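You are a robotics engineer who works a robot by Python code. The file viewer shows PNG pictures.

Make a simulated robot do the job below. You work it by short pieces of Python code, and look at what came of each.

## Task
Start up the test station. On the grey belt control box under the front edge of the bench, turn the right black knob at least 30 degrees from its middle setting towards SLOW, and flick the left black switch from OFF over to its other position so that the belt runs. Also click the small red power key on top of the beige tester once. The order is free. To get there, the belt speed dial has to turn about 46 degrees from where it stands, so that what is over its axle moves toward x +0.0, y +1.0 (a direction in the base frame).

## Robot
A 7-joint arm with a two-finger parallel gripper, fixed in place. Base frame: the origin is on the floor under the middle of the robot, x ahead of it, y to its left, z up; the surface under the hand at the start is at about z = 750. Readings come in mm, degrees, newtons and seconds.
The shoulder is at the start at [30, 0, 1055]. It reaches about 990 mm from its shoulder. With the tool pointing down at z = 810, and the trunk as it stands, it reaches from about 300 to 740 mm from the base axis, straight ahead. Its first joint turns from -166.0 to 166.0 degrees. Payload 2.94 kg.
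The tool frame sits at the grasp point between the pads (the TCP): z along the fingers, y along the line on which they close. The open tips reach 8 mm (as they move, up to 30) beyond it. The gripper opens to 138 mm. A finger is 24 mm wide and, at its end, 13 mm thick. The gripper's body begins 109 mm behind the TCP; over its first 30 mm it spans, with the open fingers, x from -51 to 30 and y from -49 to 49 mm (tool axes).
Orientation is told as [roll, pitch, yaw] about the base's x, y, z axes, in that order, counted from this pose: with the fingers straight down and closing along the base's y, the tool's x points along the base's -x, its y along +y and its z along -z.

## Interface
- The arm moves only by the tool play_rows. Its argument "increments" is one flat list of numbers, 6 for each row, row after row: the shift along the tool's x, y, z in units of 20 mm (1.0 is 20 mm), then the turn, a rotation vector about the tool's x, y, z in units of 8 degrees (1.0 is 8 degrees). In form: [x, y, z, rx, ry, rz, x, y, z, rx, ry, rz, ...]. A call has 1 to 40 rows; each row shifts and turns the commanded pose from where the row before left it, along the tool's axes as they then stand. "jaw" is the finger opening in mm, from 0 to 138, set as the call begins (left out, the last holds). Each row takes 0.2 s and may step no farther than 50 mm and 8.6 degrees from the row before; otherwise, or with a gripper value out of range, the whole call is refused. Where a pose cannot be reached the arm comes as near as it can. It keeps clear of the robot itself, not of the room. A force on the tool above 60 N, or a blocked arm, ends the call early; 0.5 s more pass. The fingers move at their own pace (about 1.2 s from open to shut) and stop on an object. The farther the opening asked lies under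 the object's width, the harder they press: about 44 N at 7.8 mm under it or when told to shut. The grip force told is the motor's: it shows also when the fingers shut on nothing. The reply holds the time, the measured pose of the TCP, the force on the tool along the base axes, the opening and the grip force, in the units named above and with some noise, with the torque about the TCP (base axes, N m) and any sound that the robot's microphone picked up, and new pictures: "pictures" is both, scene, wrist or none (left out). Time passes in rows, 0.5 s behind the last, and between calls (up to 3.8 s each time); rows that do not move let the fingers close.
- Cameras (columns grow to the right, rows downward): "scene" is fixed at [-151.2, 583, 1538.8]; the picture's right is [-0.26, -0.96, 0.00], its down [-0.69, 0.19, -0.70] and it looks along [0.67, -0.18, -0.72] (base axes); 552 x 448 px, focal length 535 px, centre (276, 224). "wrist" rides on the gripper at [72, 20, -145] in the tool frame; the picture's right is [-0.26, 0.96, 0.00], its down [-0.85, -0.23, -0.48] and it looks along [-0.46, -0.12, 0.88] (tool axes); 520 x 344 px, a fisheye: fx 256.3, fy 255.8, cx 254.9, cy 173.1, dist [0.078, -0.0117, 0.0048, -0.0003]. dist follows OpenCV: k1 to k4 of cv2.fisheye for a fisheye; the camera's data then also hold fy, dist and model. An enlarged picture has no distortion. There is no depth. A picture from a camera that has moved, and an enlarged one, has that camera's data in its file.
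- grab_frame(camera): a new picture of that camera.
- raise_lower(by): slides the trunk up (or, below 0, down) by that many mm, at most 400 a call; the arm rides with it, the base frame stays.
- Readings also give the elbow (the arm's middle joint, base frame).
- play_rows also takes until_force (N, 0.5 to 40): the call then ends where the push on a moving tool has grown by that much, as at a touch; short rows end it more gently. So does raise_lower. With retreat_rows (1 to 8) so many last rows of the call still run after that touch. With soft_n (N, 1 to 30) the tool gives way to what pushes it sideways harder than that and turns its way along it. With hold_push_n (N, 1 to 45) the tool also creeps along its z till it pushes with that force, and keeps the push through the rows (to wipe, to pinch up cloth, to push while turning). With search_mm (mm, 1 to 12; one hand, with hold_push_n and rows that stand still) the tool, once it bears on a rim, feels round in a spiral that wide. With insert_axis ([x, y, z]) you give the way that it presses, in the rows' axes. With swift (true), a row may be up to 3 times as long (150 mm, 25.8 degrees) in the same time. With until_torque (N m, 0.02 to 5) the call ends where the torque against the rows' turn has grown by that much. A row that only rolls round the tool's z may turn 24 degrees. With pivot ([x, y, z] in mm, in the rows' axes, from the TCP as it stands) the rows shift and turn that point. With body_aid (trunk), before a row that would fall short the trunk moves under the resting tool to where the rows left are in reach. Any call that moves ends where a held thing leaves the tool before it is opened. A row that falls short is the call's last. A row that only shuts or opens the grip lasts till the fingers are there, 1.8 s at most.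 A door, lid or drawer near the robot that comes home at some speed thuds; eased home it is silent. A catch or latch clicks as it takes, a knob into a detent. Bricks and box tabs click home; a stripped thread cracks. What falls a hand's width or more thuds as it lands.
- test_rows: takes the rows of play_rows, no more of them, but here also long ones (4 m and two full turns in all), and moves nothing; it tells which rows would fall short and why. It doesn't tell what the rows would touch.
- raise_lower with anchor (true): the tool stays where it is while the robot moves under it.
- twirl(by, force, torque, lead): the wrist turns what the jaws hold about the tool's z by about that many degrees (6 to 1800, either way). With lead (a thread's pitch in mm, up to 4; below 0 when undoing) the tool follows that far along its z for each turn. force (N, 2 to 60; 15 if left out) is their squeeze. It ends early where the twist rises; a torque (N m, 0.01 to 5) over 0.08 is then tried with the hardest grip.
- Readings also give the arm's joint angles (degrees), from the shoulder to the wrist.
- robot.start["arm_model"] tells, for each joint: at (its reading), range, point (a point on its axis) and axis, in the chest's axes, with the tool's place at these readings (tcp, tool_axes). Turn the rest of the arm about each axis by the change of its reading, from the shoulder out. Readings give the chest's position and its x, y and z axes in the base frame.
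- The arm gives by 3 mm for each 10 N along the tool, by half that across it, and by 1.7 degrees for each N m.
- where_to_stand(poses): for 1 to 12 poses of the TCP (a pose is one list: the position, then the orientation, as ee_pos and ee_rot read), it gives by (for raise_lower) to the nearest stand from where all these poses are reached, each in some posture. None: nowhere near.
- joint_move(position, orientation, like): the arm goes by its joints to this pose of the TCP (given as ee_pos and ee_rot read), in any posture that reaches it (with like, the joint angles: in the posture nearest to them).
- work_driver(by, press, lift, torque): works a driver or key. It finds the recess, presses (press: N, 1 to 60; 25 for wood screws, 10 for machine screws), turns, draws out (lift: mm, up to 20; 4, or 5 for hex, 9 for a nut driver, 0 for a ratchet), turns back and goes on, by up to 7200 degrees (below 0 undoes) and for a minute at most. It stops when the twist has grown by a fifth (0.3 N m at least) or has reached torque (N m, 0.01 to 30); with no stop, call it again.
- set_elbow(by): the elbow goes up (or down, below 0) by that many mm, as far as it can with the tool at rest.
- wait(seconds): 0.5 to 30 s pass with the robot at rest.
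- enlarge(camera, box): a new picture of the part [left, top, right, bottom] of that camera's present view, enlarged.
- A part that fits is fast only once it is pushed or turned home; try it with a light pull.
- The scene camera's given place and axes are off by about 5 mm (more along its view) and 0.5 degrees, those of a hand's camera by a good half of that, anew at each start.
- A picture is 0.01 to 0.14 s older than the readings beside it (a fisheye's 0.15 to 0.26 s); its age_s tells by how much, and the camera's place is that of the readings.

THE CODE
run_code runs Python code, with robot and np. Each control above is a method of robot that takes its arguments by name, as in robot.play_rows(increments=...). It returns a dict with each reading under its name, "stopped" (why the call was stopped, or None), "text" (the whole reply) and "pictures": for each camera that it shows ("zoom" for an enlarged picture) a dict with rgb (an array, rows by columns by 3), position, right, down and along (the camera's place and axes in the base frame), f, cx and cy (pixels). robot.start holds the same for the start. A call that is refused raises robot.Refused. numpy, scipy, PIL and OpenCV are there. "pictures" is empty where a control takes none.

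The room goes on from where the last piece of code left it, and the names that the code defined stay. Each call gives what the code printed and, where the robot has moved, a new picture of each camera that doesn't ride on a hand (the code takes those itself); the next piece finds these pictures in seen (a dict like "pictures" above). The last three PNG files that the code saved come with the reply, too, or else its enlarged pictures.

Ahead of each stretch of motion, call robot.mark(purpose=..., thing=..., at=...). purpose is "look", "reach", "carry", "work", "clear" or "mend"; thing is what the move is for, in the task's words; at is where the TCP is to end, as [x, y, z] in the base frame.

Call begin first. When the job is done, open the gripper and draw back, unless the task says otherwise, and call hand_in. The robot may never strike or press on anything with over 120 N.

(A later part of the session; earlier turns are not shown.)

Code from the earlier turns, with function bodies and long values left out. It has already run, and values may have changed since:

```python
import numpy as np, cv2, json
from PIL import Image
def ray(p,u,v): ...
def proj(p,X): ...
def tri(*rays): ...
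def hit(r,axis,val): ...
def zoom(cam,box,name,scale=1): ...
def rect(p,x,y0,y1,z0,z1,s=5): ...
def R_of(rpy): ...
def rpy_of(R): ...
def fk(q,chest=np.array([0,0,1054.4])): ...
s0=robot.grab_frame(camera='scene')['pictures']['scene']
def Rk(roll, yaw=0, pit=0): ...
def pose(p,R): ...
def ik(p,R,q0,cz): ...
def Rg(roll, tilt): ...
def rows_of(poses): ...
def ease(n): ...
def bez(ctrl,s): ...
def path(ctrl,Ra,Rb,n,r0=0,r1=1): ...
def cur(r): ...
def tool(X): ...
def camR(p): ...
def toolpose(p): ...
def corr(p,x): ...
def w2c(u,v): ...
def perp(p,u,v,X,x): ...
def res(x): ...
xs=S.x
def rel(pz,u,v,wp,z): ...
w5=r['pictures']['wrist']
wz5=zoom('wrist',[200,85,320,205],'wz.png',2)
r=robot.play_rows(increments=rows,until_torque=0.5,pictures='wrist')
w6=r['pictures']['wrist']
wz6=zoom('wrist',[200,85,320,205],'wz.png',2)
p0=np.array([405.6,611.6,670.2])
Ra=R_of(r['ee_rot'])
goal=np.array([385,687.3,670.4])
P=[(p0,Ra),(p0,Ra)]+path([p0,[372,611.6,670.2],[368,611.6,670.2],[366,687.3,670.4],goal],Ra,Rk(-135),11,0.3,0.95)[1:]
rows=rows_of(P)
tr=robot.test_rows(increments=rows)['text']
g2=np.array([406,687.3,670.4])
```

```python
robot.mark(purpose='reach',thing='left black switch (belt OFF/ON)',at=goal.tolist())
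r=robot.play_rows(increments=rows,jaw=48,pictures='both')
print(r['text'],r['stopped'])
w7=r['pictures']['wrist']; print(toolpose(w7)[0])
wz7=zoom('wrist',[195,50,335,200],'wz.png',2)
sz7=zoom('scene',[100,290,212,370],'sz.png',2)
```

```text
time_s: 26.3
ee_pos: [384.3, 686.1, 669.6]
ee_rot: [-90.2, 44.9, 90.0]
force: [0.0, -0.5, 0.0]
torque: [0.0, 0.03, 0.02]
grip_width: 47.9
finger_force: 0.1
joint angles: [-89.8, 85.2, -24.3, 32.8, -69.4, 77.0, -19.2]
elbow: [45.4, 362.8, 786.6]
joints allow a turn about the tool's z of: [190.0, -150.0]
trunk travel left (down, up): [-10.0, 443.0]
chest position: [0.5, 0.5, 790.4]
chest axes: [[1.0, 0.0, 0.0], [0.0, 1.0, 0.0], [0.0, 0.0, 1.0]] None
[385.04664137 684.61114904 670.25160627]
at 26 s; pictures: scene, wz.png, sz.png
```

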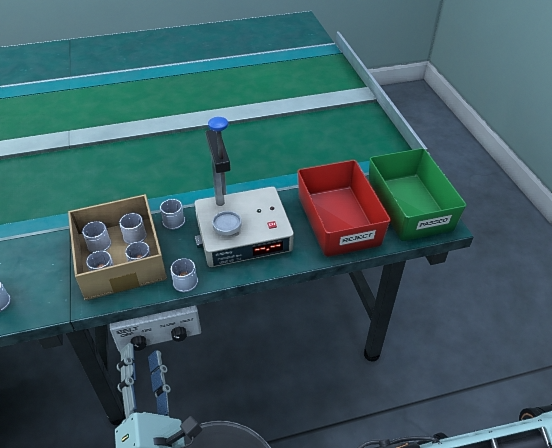

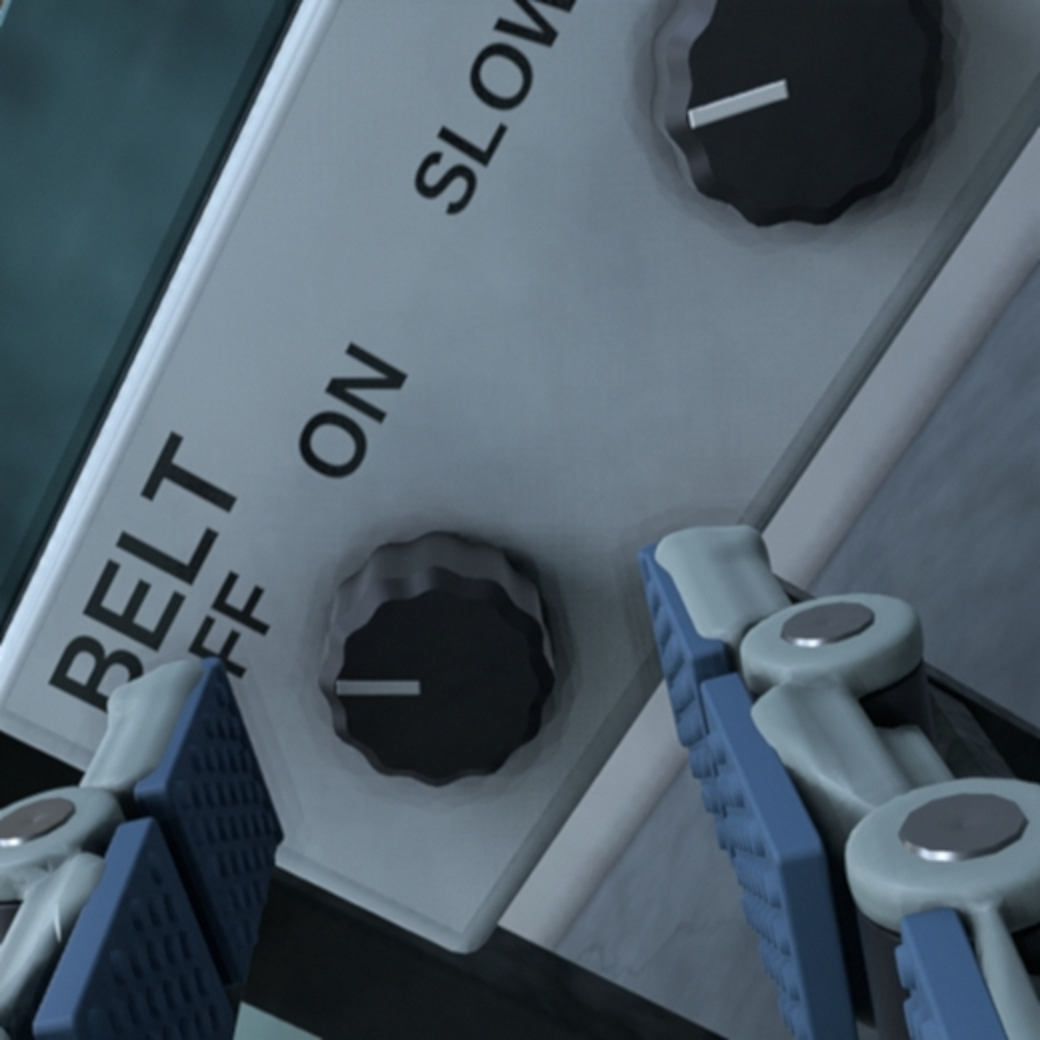

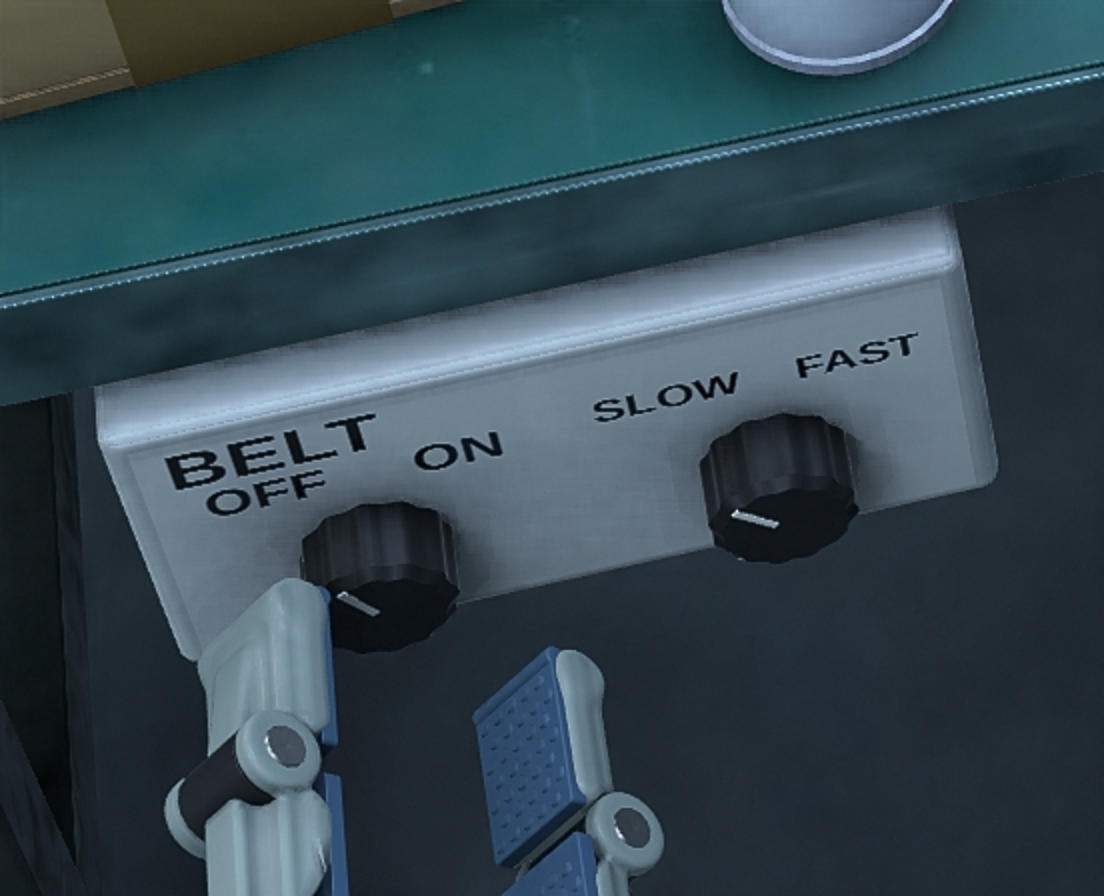

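```python
def ang(pz,tip,inn):
    A=hit(ray(corr(pz,xs),tip[0]/2,tip[1]/2),0,422.4);B=hit(ray(corr(pz,xs),inn[0]/2,inn[1]/2),0,422.4); d=A-B
    return np.degrees(np.arctan2(d[1],d[2]))
print('speed',ang(wz7,(691,119),(786,88)),'switch',ang(wz7,(336,688),(419,688)))
print('held ref',rel(wz5,489/2,619/2,w5,16.8),rel(wz6,489/2,619/2,w6,16.8))
for z in (36.5,37.5,38.5):
    print(z,rel(wz7,439/2,687/2,w7,z).round(2),np.linalg.norm(rel(wz7,322/2,682/2,w7,z+2)-rel(wz7,555/2,682/2,w7,z+2)).round(2))
print('fk',fk(r['joint angles'],np.array(r['chest position']))[0])
```

```text
speed 46.489020396975135 switch 29.662681048601346
held ref [-1.06333906 -0.07567013 16.8       ] [-1.07946593 -0.01750154 16.8       ]
36.5 [-1.42 -2.45 36.5 ] 28.61
37.5 [-1.81 -2.57 37.5 ] 28.76
38.5 [-2.21 -2.68 38.5 ] 28.91
fk [385.08946072 685.37815321 670.04723085]
at 26 s; pictures: none, as the robot has not moved
```

```python
I=np.eye(3)
P=path([[0,0,0],[-1.7,-2.5,7],[-1.7,-2.5,12],[-1.7,-2.5,21]],I,I,6)
robot.mark(purpose='reach',thing='left black switch (belt OFF/ON)',at=[406,688,670.5])
r=robot.play_rows(increments=rows_of(P),until_force=8,pictures='wrist')
print(r['ee_pos'],r['force'],r['stopped'])
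if r['stopped'] is None and np.linalg.norm(r['force'])<4:
    r=robot.play_rows(increments=[0]*12,jaw=22.5,pictures='wrist')
print(r['text'],r['stopped'])
w8=r['pictures']['wrist']
wz8=zoom('wrist',[200,85,320,205],'wz.png',2)
```

```text
[403.6, 690.1, 669.0] [-0.1, -0.8, 0.7] None
time_s: 29.1
ee_pos: [403.6, 688.4, 668.6]
ee_rot: [-89.8, 45.0, 90.2]
force: [-0.7, -2.2, -0.1]
mean force: [-0.53, -1.99, -0.18]
torque: [0.02, 0.16, -0.28]
grip_width: 27.3
finger_force: 21.0
joint angles: [-86.9, 87.9, -24.2, 26.5, -69.2, 76.5, -22.3]
elbow: [63.3, 358.9, 771.6]
joints allow a turn about the tool's z of: [190.0, -150.0]
trunk travel left (down, up): [-10.0, 443.0]
chest position: [0.5, 0.5, 790.4]
chest axes: [[1.0, 0.0, -0.0001], [0.0, 1.0, 0.0], [0.0001, 0.0, 1.0]] None
at 29 s; pictures: scene, wz.png
```

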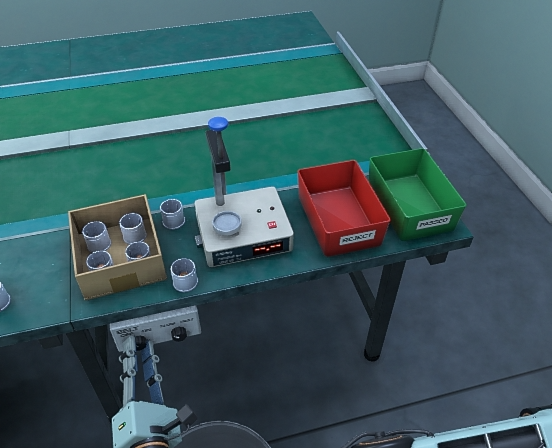

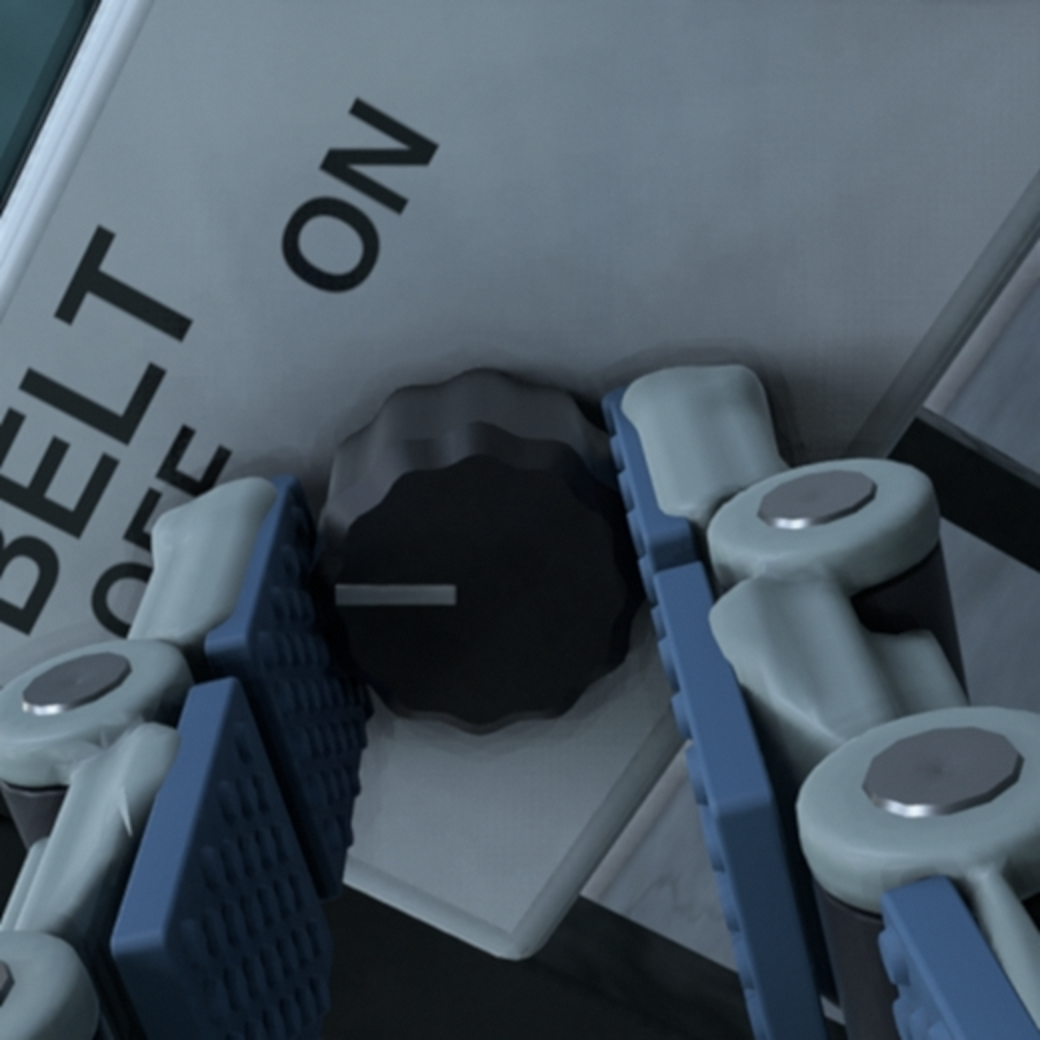

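```python
robot.mark(purpose='work',thing='left black switch (belt OFF/ON)',at=[404,688,669.5])
rows=[]
for d in np.diff(ease(12))*60: rows+=[0,0,0,0,0,float(d/8)]
r=robot.play_rows(increments=rows,until_torque=0.6,pictures='both')
print(r['text'],r['stopped'])
w9=r['pictures']['wrist']; s9=r['pictures']['scene']
wz9=zoom('wrist',[200,85,320,205],'wz.png',2)
print('switch',ang(wz9,(336,594),(456,594)))
```

```text
time_s: 31.7
ee_pos: [404.4, 690.3, 670.2]
ee_rot: [-90.0, -15.1, 90.0]
force: [-0.7, -1.4, 0.6]
torque: [0.02, -0.1, -0.05]
grip_width: 27.3
finger_force: 21.7
joint angles: [-87.6, 88.2, -27.5, 26.3, -66.0, 75.9, 37.1]
elbow: [62.0, 361.5, 769.3]
joints allow a turn about the tool's z of: [130.0, -210.0]
trunk travel left (down, up): [-10.0, 443.0]
chest position: [0.5, 0.5, 790.5]
chest axes: [[1.0, 0.0, -0.0001], [0.0, 1.0, -0.0001], [0.0001, 0.0001, 1.0]]
heard: click None
switch -30.130826513187813
at 32 s; pictures: scene, wz.png
```

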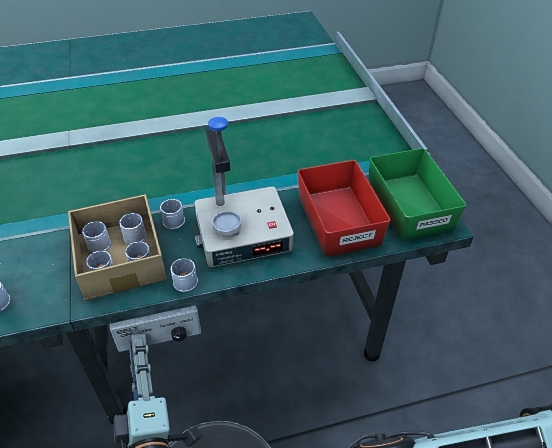

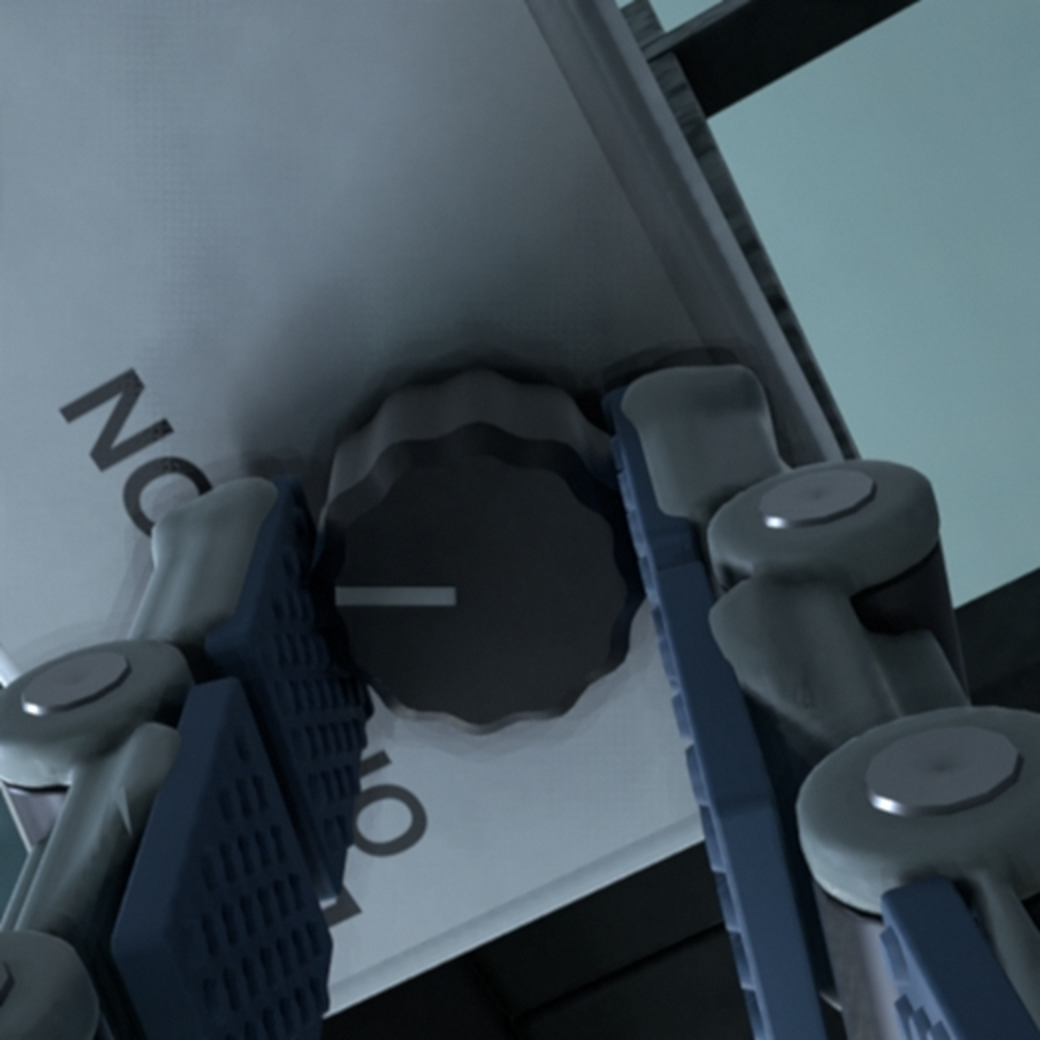

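```python
p0=np.array([404.2,689,669.7]); Ra=R_of(r['ee_rot'])
goal=np.array([315,680,675])
P=[(p0,Ra),(p0,Ra)]+path([p0,[360,689,669.7],goal],Ra,Ra,7)[1:]
rows=rows_of(P); print(robot.test_rows(increments=rows)['text'])
robot.mark(purpose='clear',thing='left black switch (belt OFF/ON)',at=goal.tolist())
r=robot.play_rows(increments=rows,jaw=80,pictures='both')
print(r['text'],r['stopped'])
s10=r['pictures']['scene']
f1=zoom('scene',[100,290,212,370],'f1.png',2)
f2=zoom('scene',[185,170,305,275],'f2.png')
d=np.abs(cv2.GaussianBlur(s10['rgb'].astype('f4'),(0,0),1.5)-cv2.GaussianBlur(s0['rgb'].astype('f4'),(0,0),1.5)).mean(2)
Image.fromarray(np.hstack([s0['rgb'],np.repeat(np.clip(d*12,0,255).astype('u1')[...,None],3,2)])).save('d.png')
```

```text
every row is in reach
time_s: 34.2
ee_pos: [314.8, 679.8, 675.9]
ee_rot: [-90.0, -15.1, 90.0]
force: [-0.6, -0.7, 1.0]
torque: [0.02, -0.02, 0.0]
grip_width: 79.9
finger_force: 0.7
joint angles: [-98.0, 81.7, -27.0, 40.5, -64.9, 79.7, 43.0]
elbow: [-4.5, 358.1, 812.8]
joints allow a turn about the tool's z of: [130.0, -210.0]
trunk travel left (down, up): [-10.0, 443.0]
chest position: [0.5, 0.5, 790.4]
chest axes: [[1.0, 0.0, 0.0], [0.0, 1.0, 0.0], [0.0, 0.0, 1.0]] None
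at 34 s; pictures: scene, f1.png, f2.png, d.png
```

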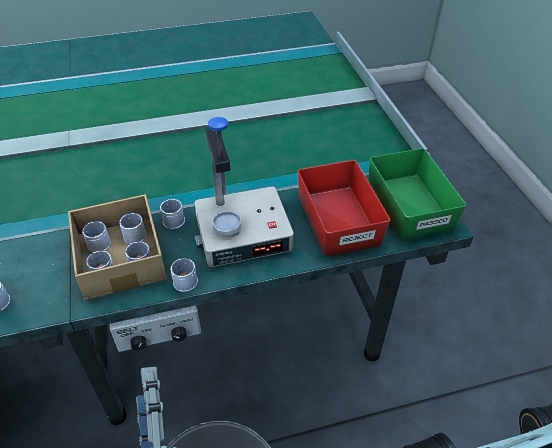

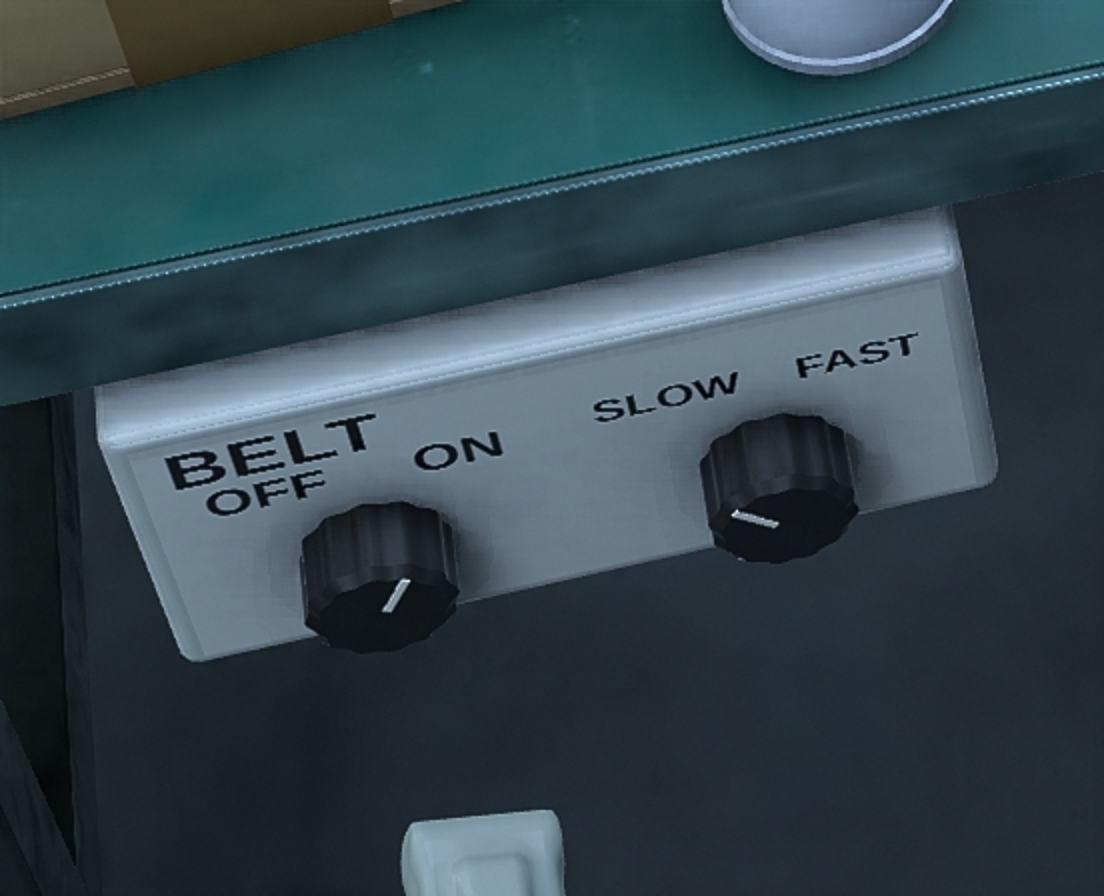

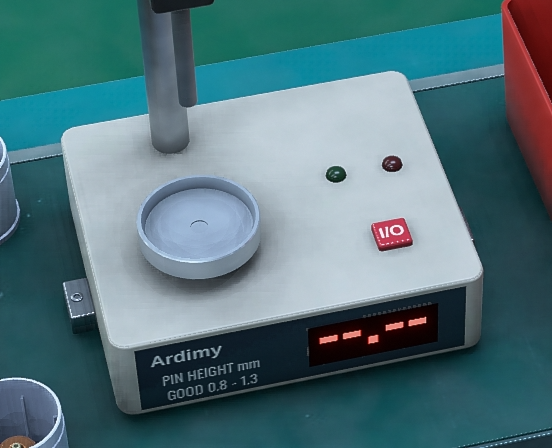

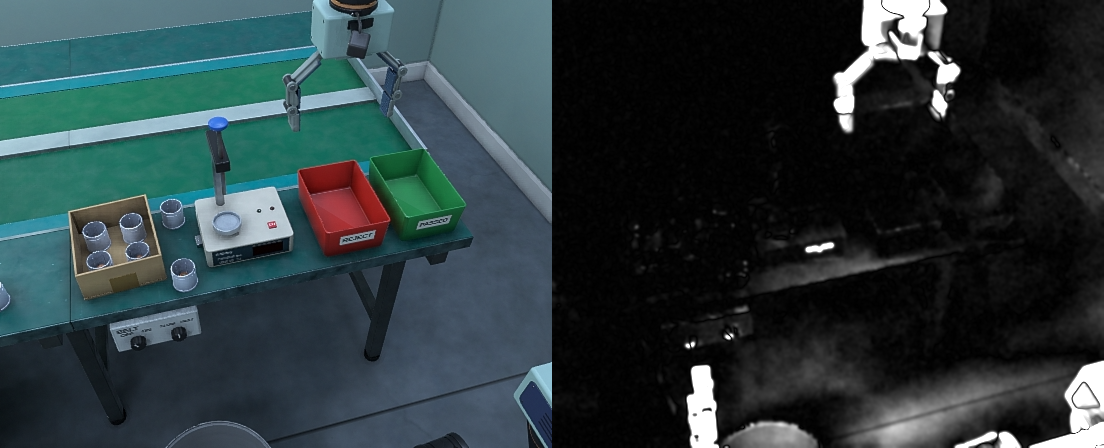

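```python
print('speed',ang(f1,(734,514),(778,524)),'switch',ang(f1,(406,580),(386,611)))
b1=robot.enlarge(camera='scene',box=[0,60,200,230])['pictures']['zoom']['rgb']
rw=robot.wait(seconds=1.5); print(rw['text'])
b2=robot.enlarge(camera='scene',box=[0,60,200,230])['pictures']['zoom']['rgb']
d=np.abs(cv2.GaussianBlur(b1.astype('f4'),(0,0),2)-cv2.GaussianBlur(b2.astype('f4'),(0,0),2)).mean(2)
Image.fromarray(np.hstack([b1,b2,np.repeat(np.clip(d*40,0,255).astype('u1')[...,None],3,2)])).save('d.png')
```

```text
speed 48.750760327564514 switch -31.118910266685948
time_s: 35.7
ee_pos: [314.9, 680.0, 676.0]
ee_rot: [-90.0, -15.1, 90.0]
force: [-0.5, -0.2, -0.4]
mean force: [-0.08, 0.18, 0.08]
torque: [-0.02, 0.02, 0.01]
grip_width: 79.9
finger_force: 0.0
joint angles: [-97.9, 81.7, -27.0, 40.4, -64.9, 79.8, 43.0]
elbow: [-4.1, 359.6, 811.5]
trunk travel left (down, up): [-10.0, 443.0]
chest position: [0.5, 0.5, 790.4]
chest axes: [[1.0, 0.0, 0.0], [0.0, 1.0, 0.0], [0.0, 0.0, 1.0]]
at 36 s; pictures: scene, d.png
```

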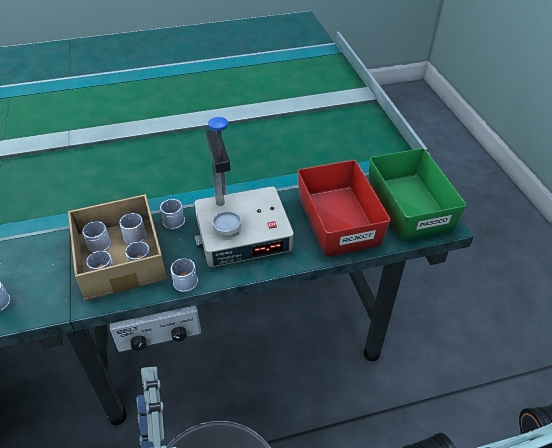

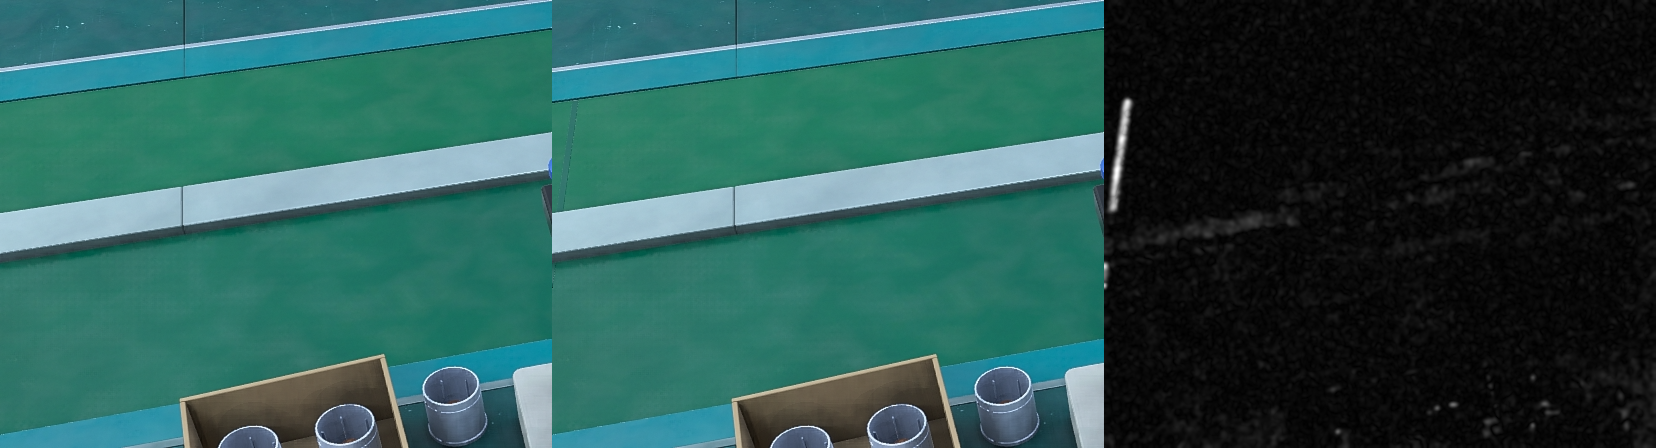

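Request:
hand_in()

```text
Handed in.
```

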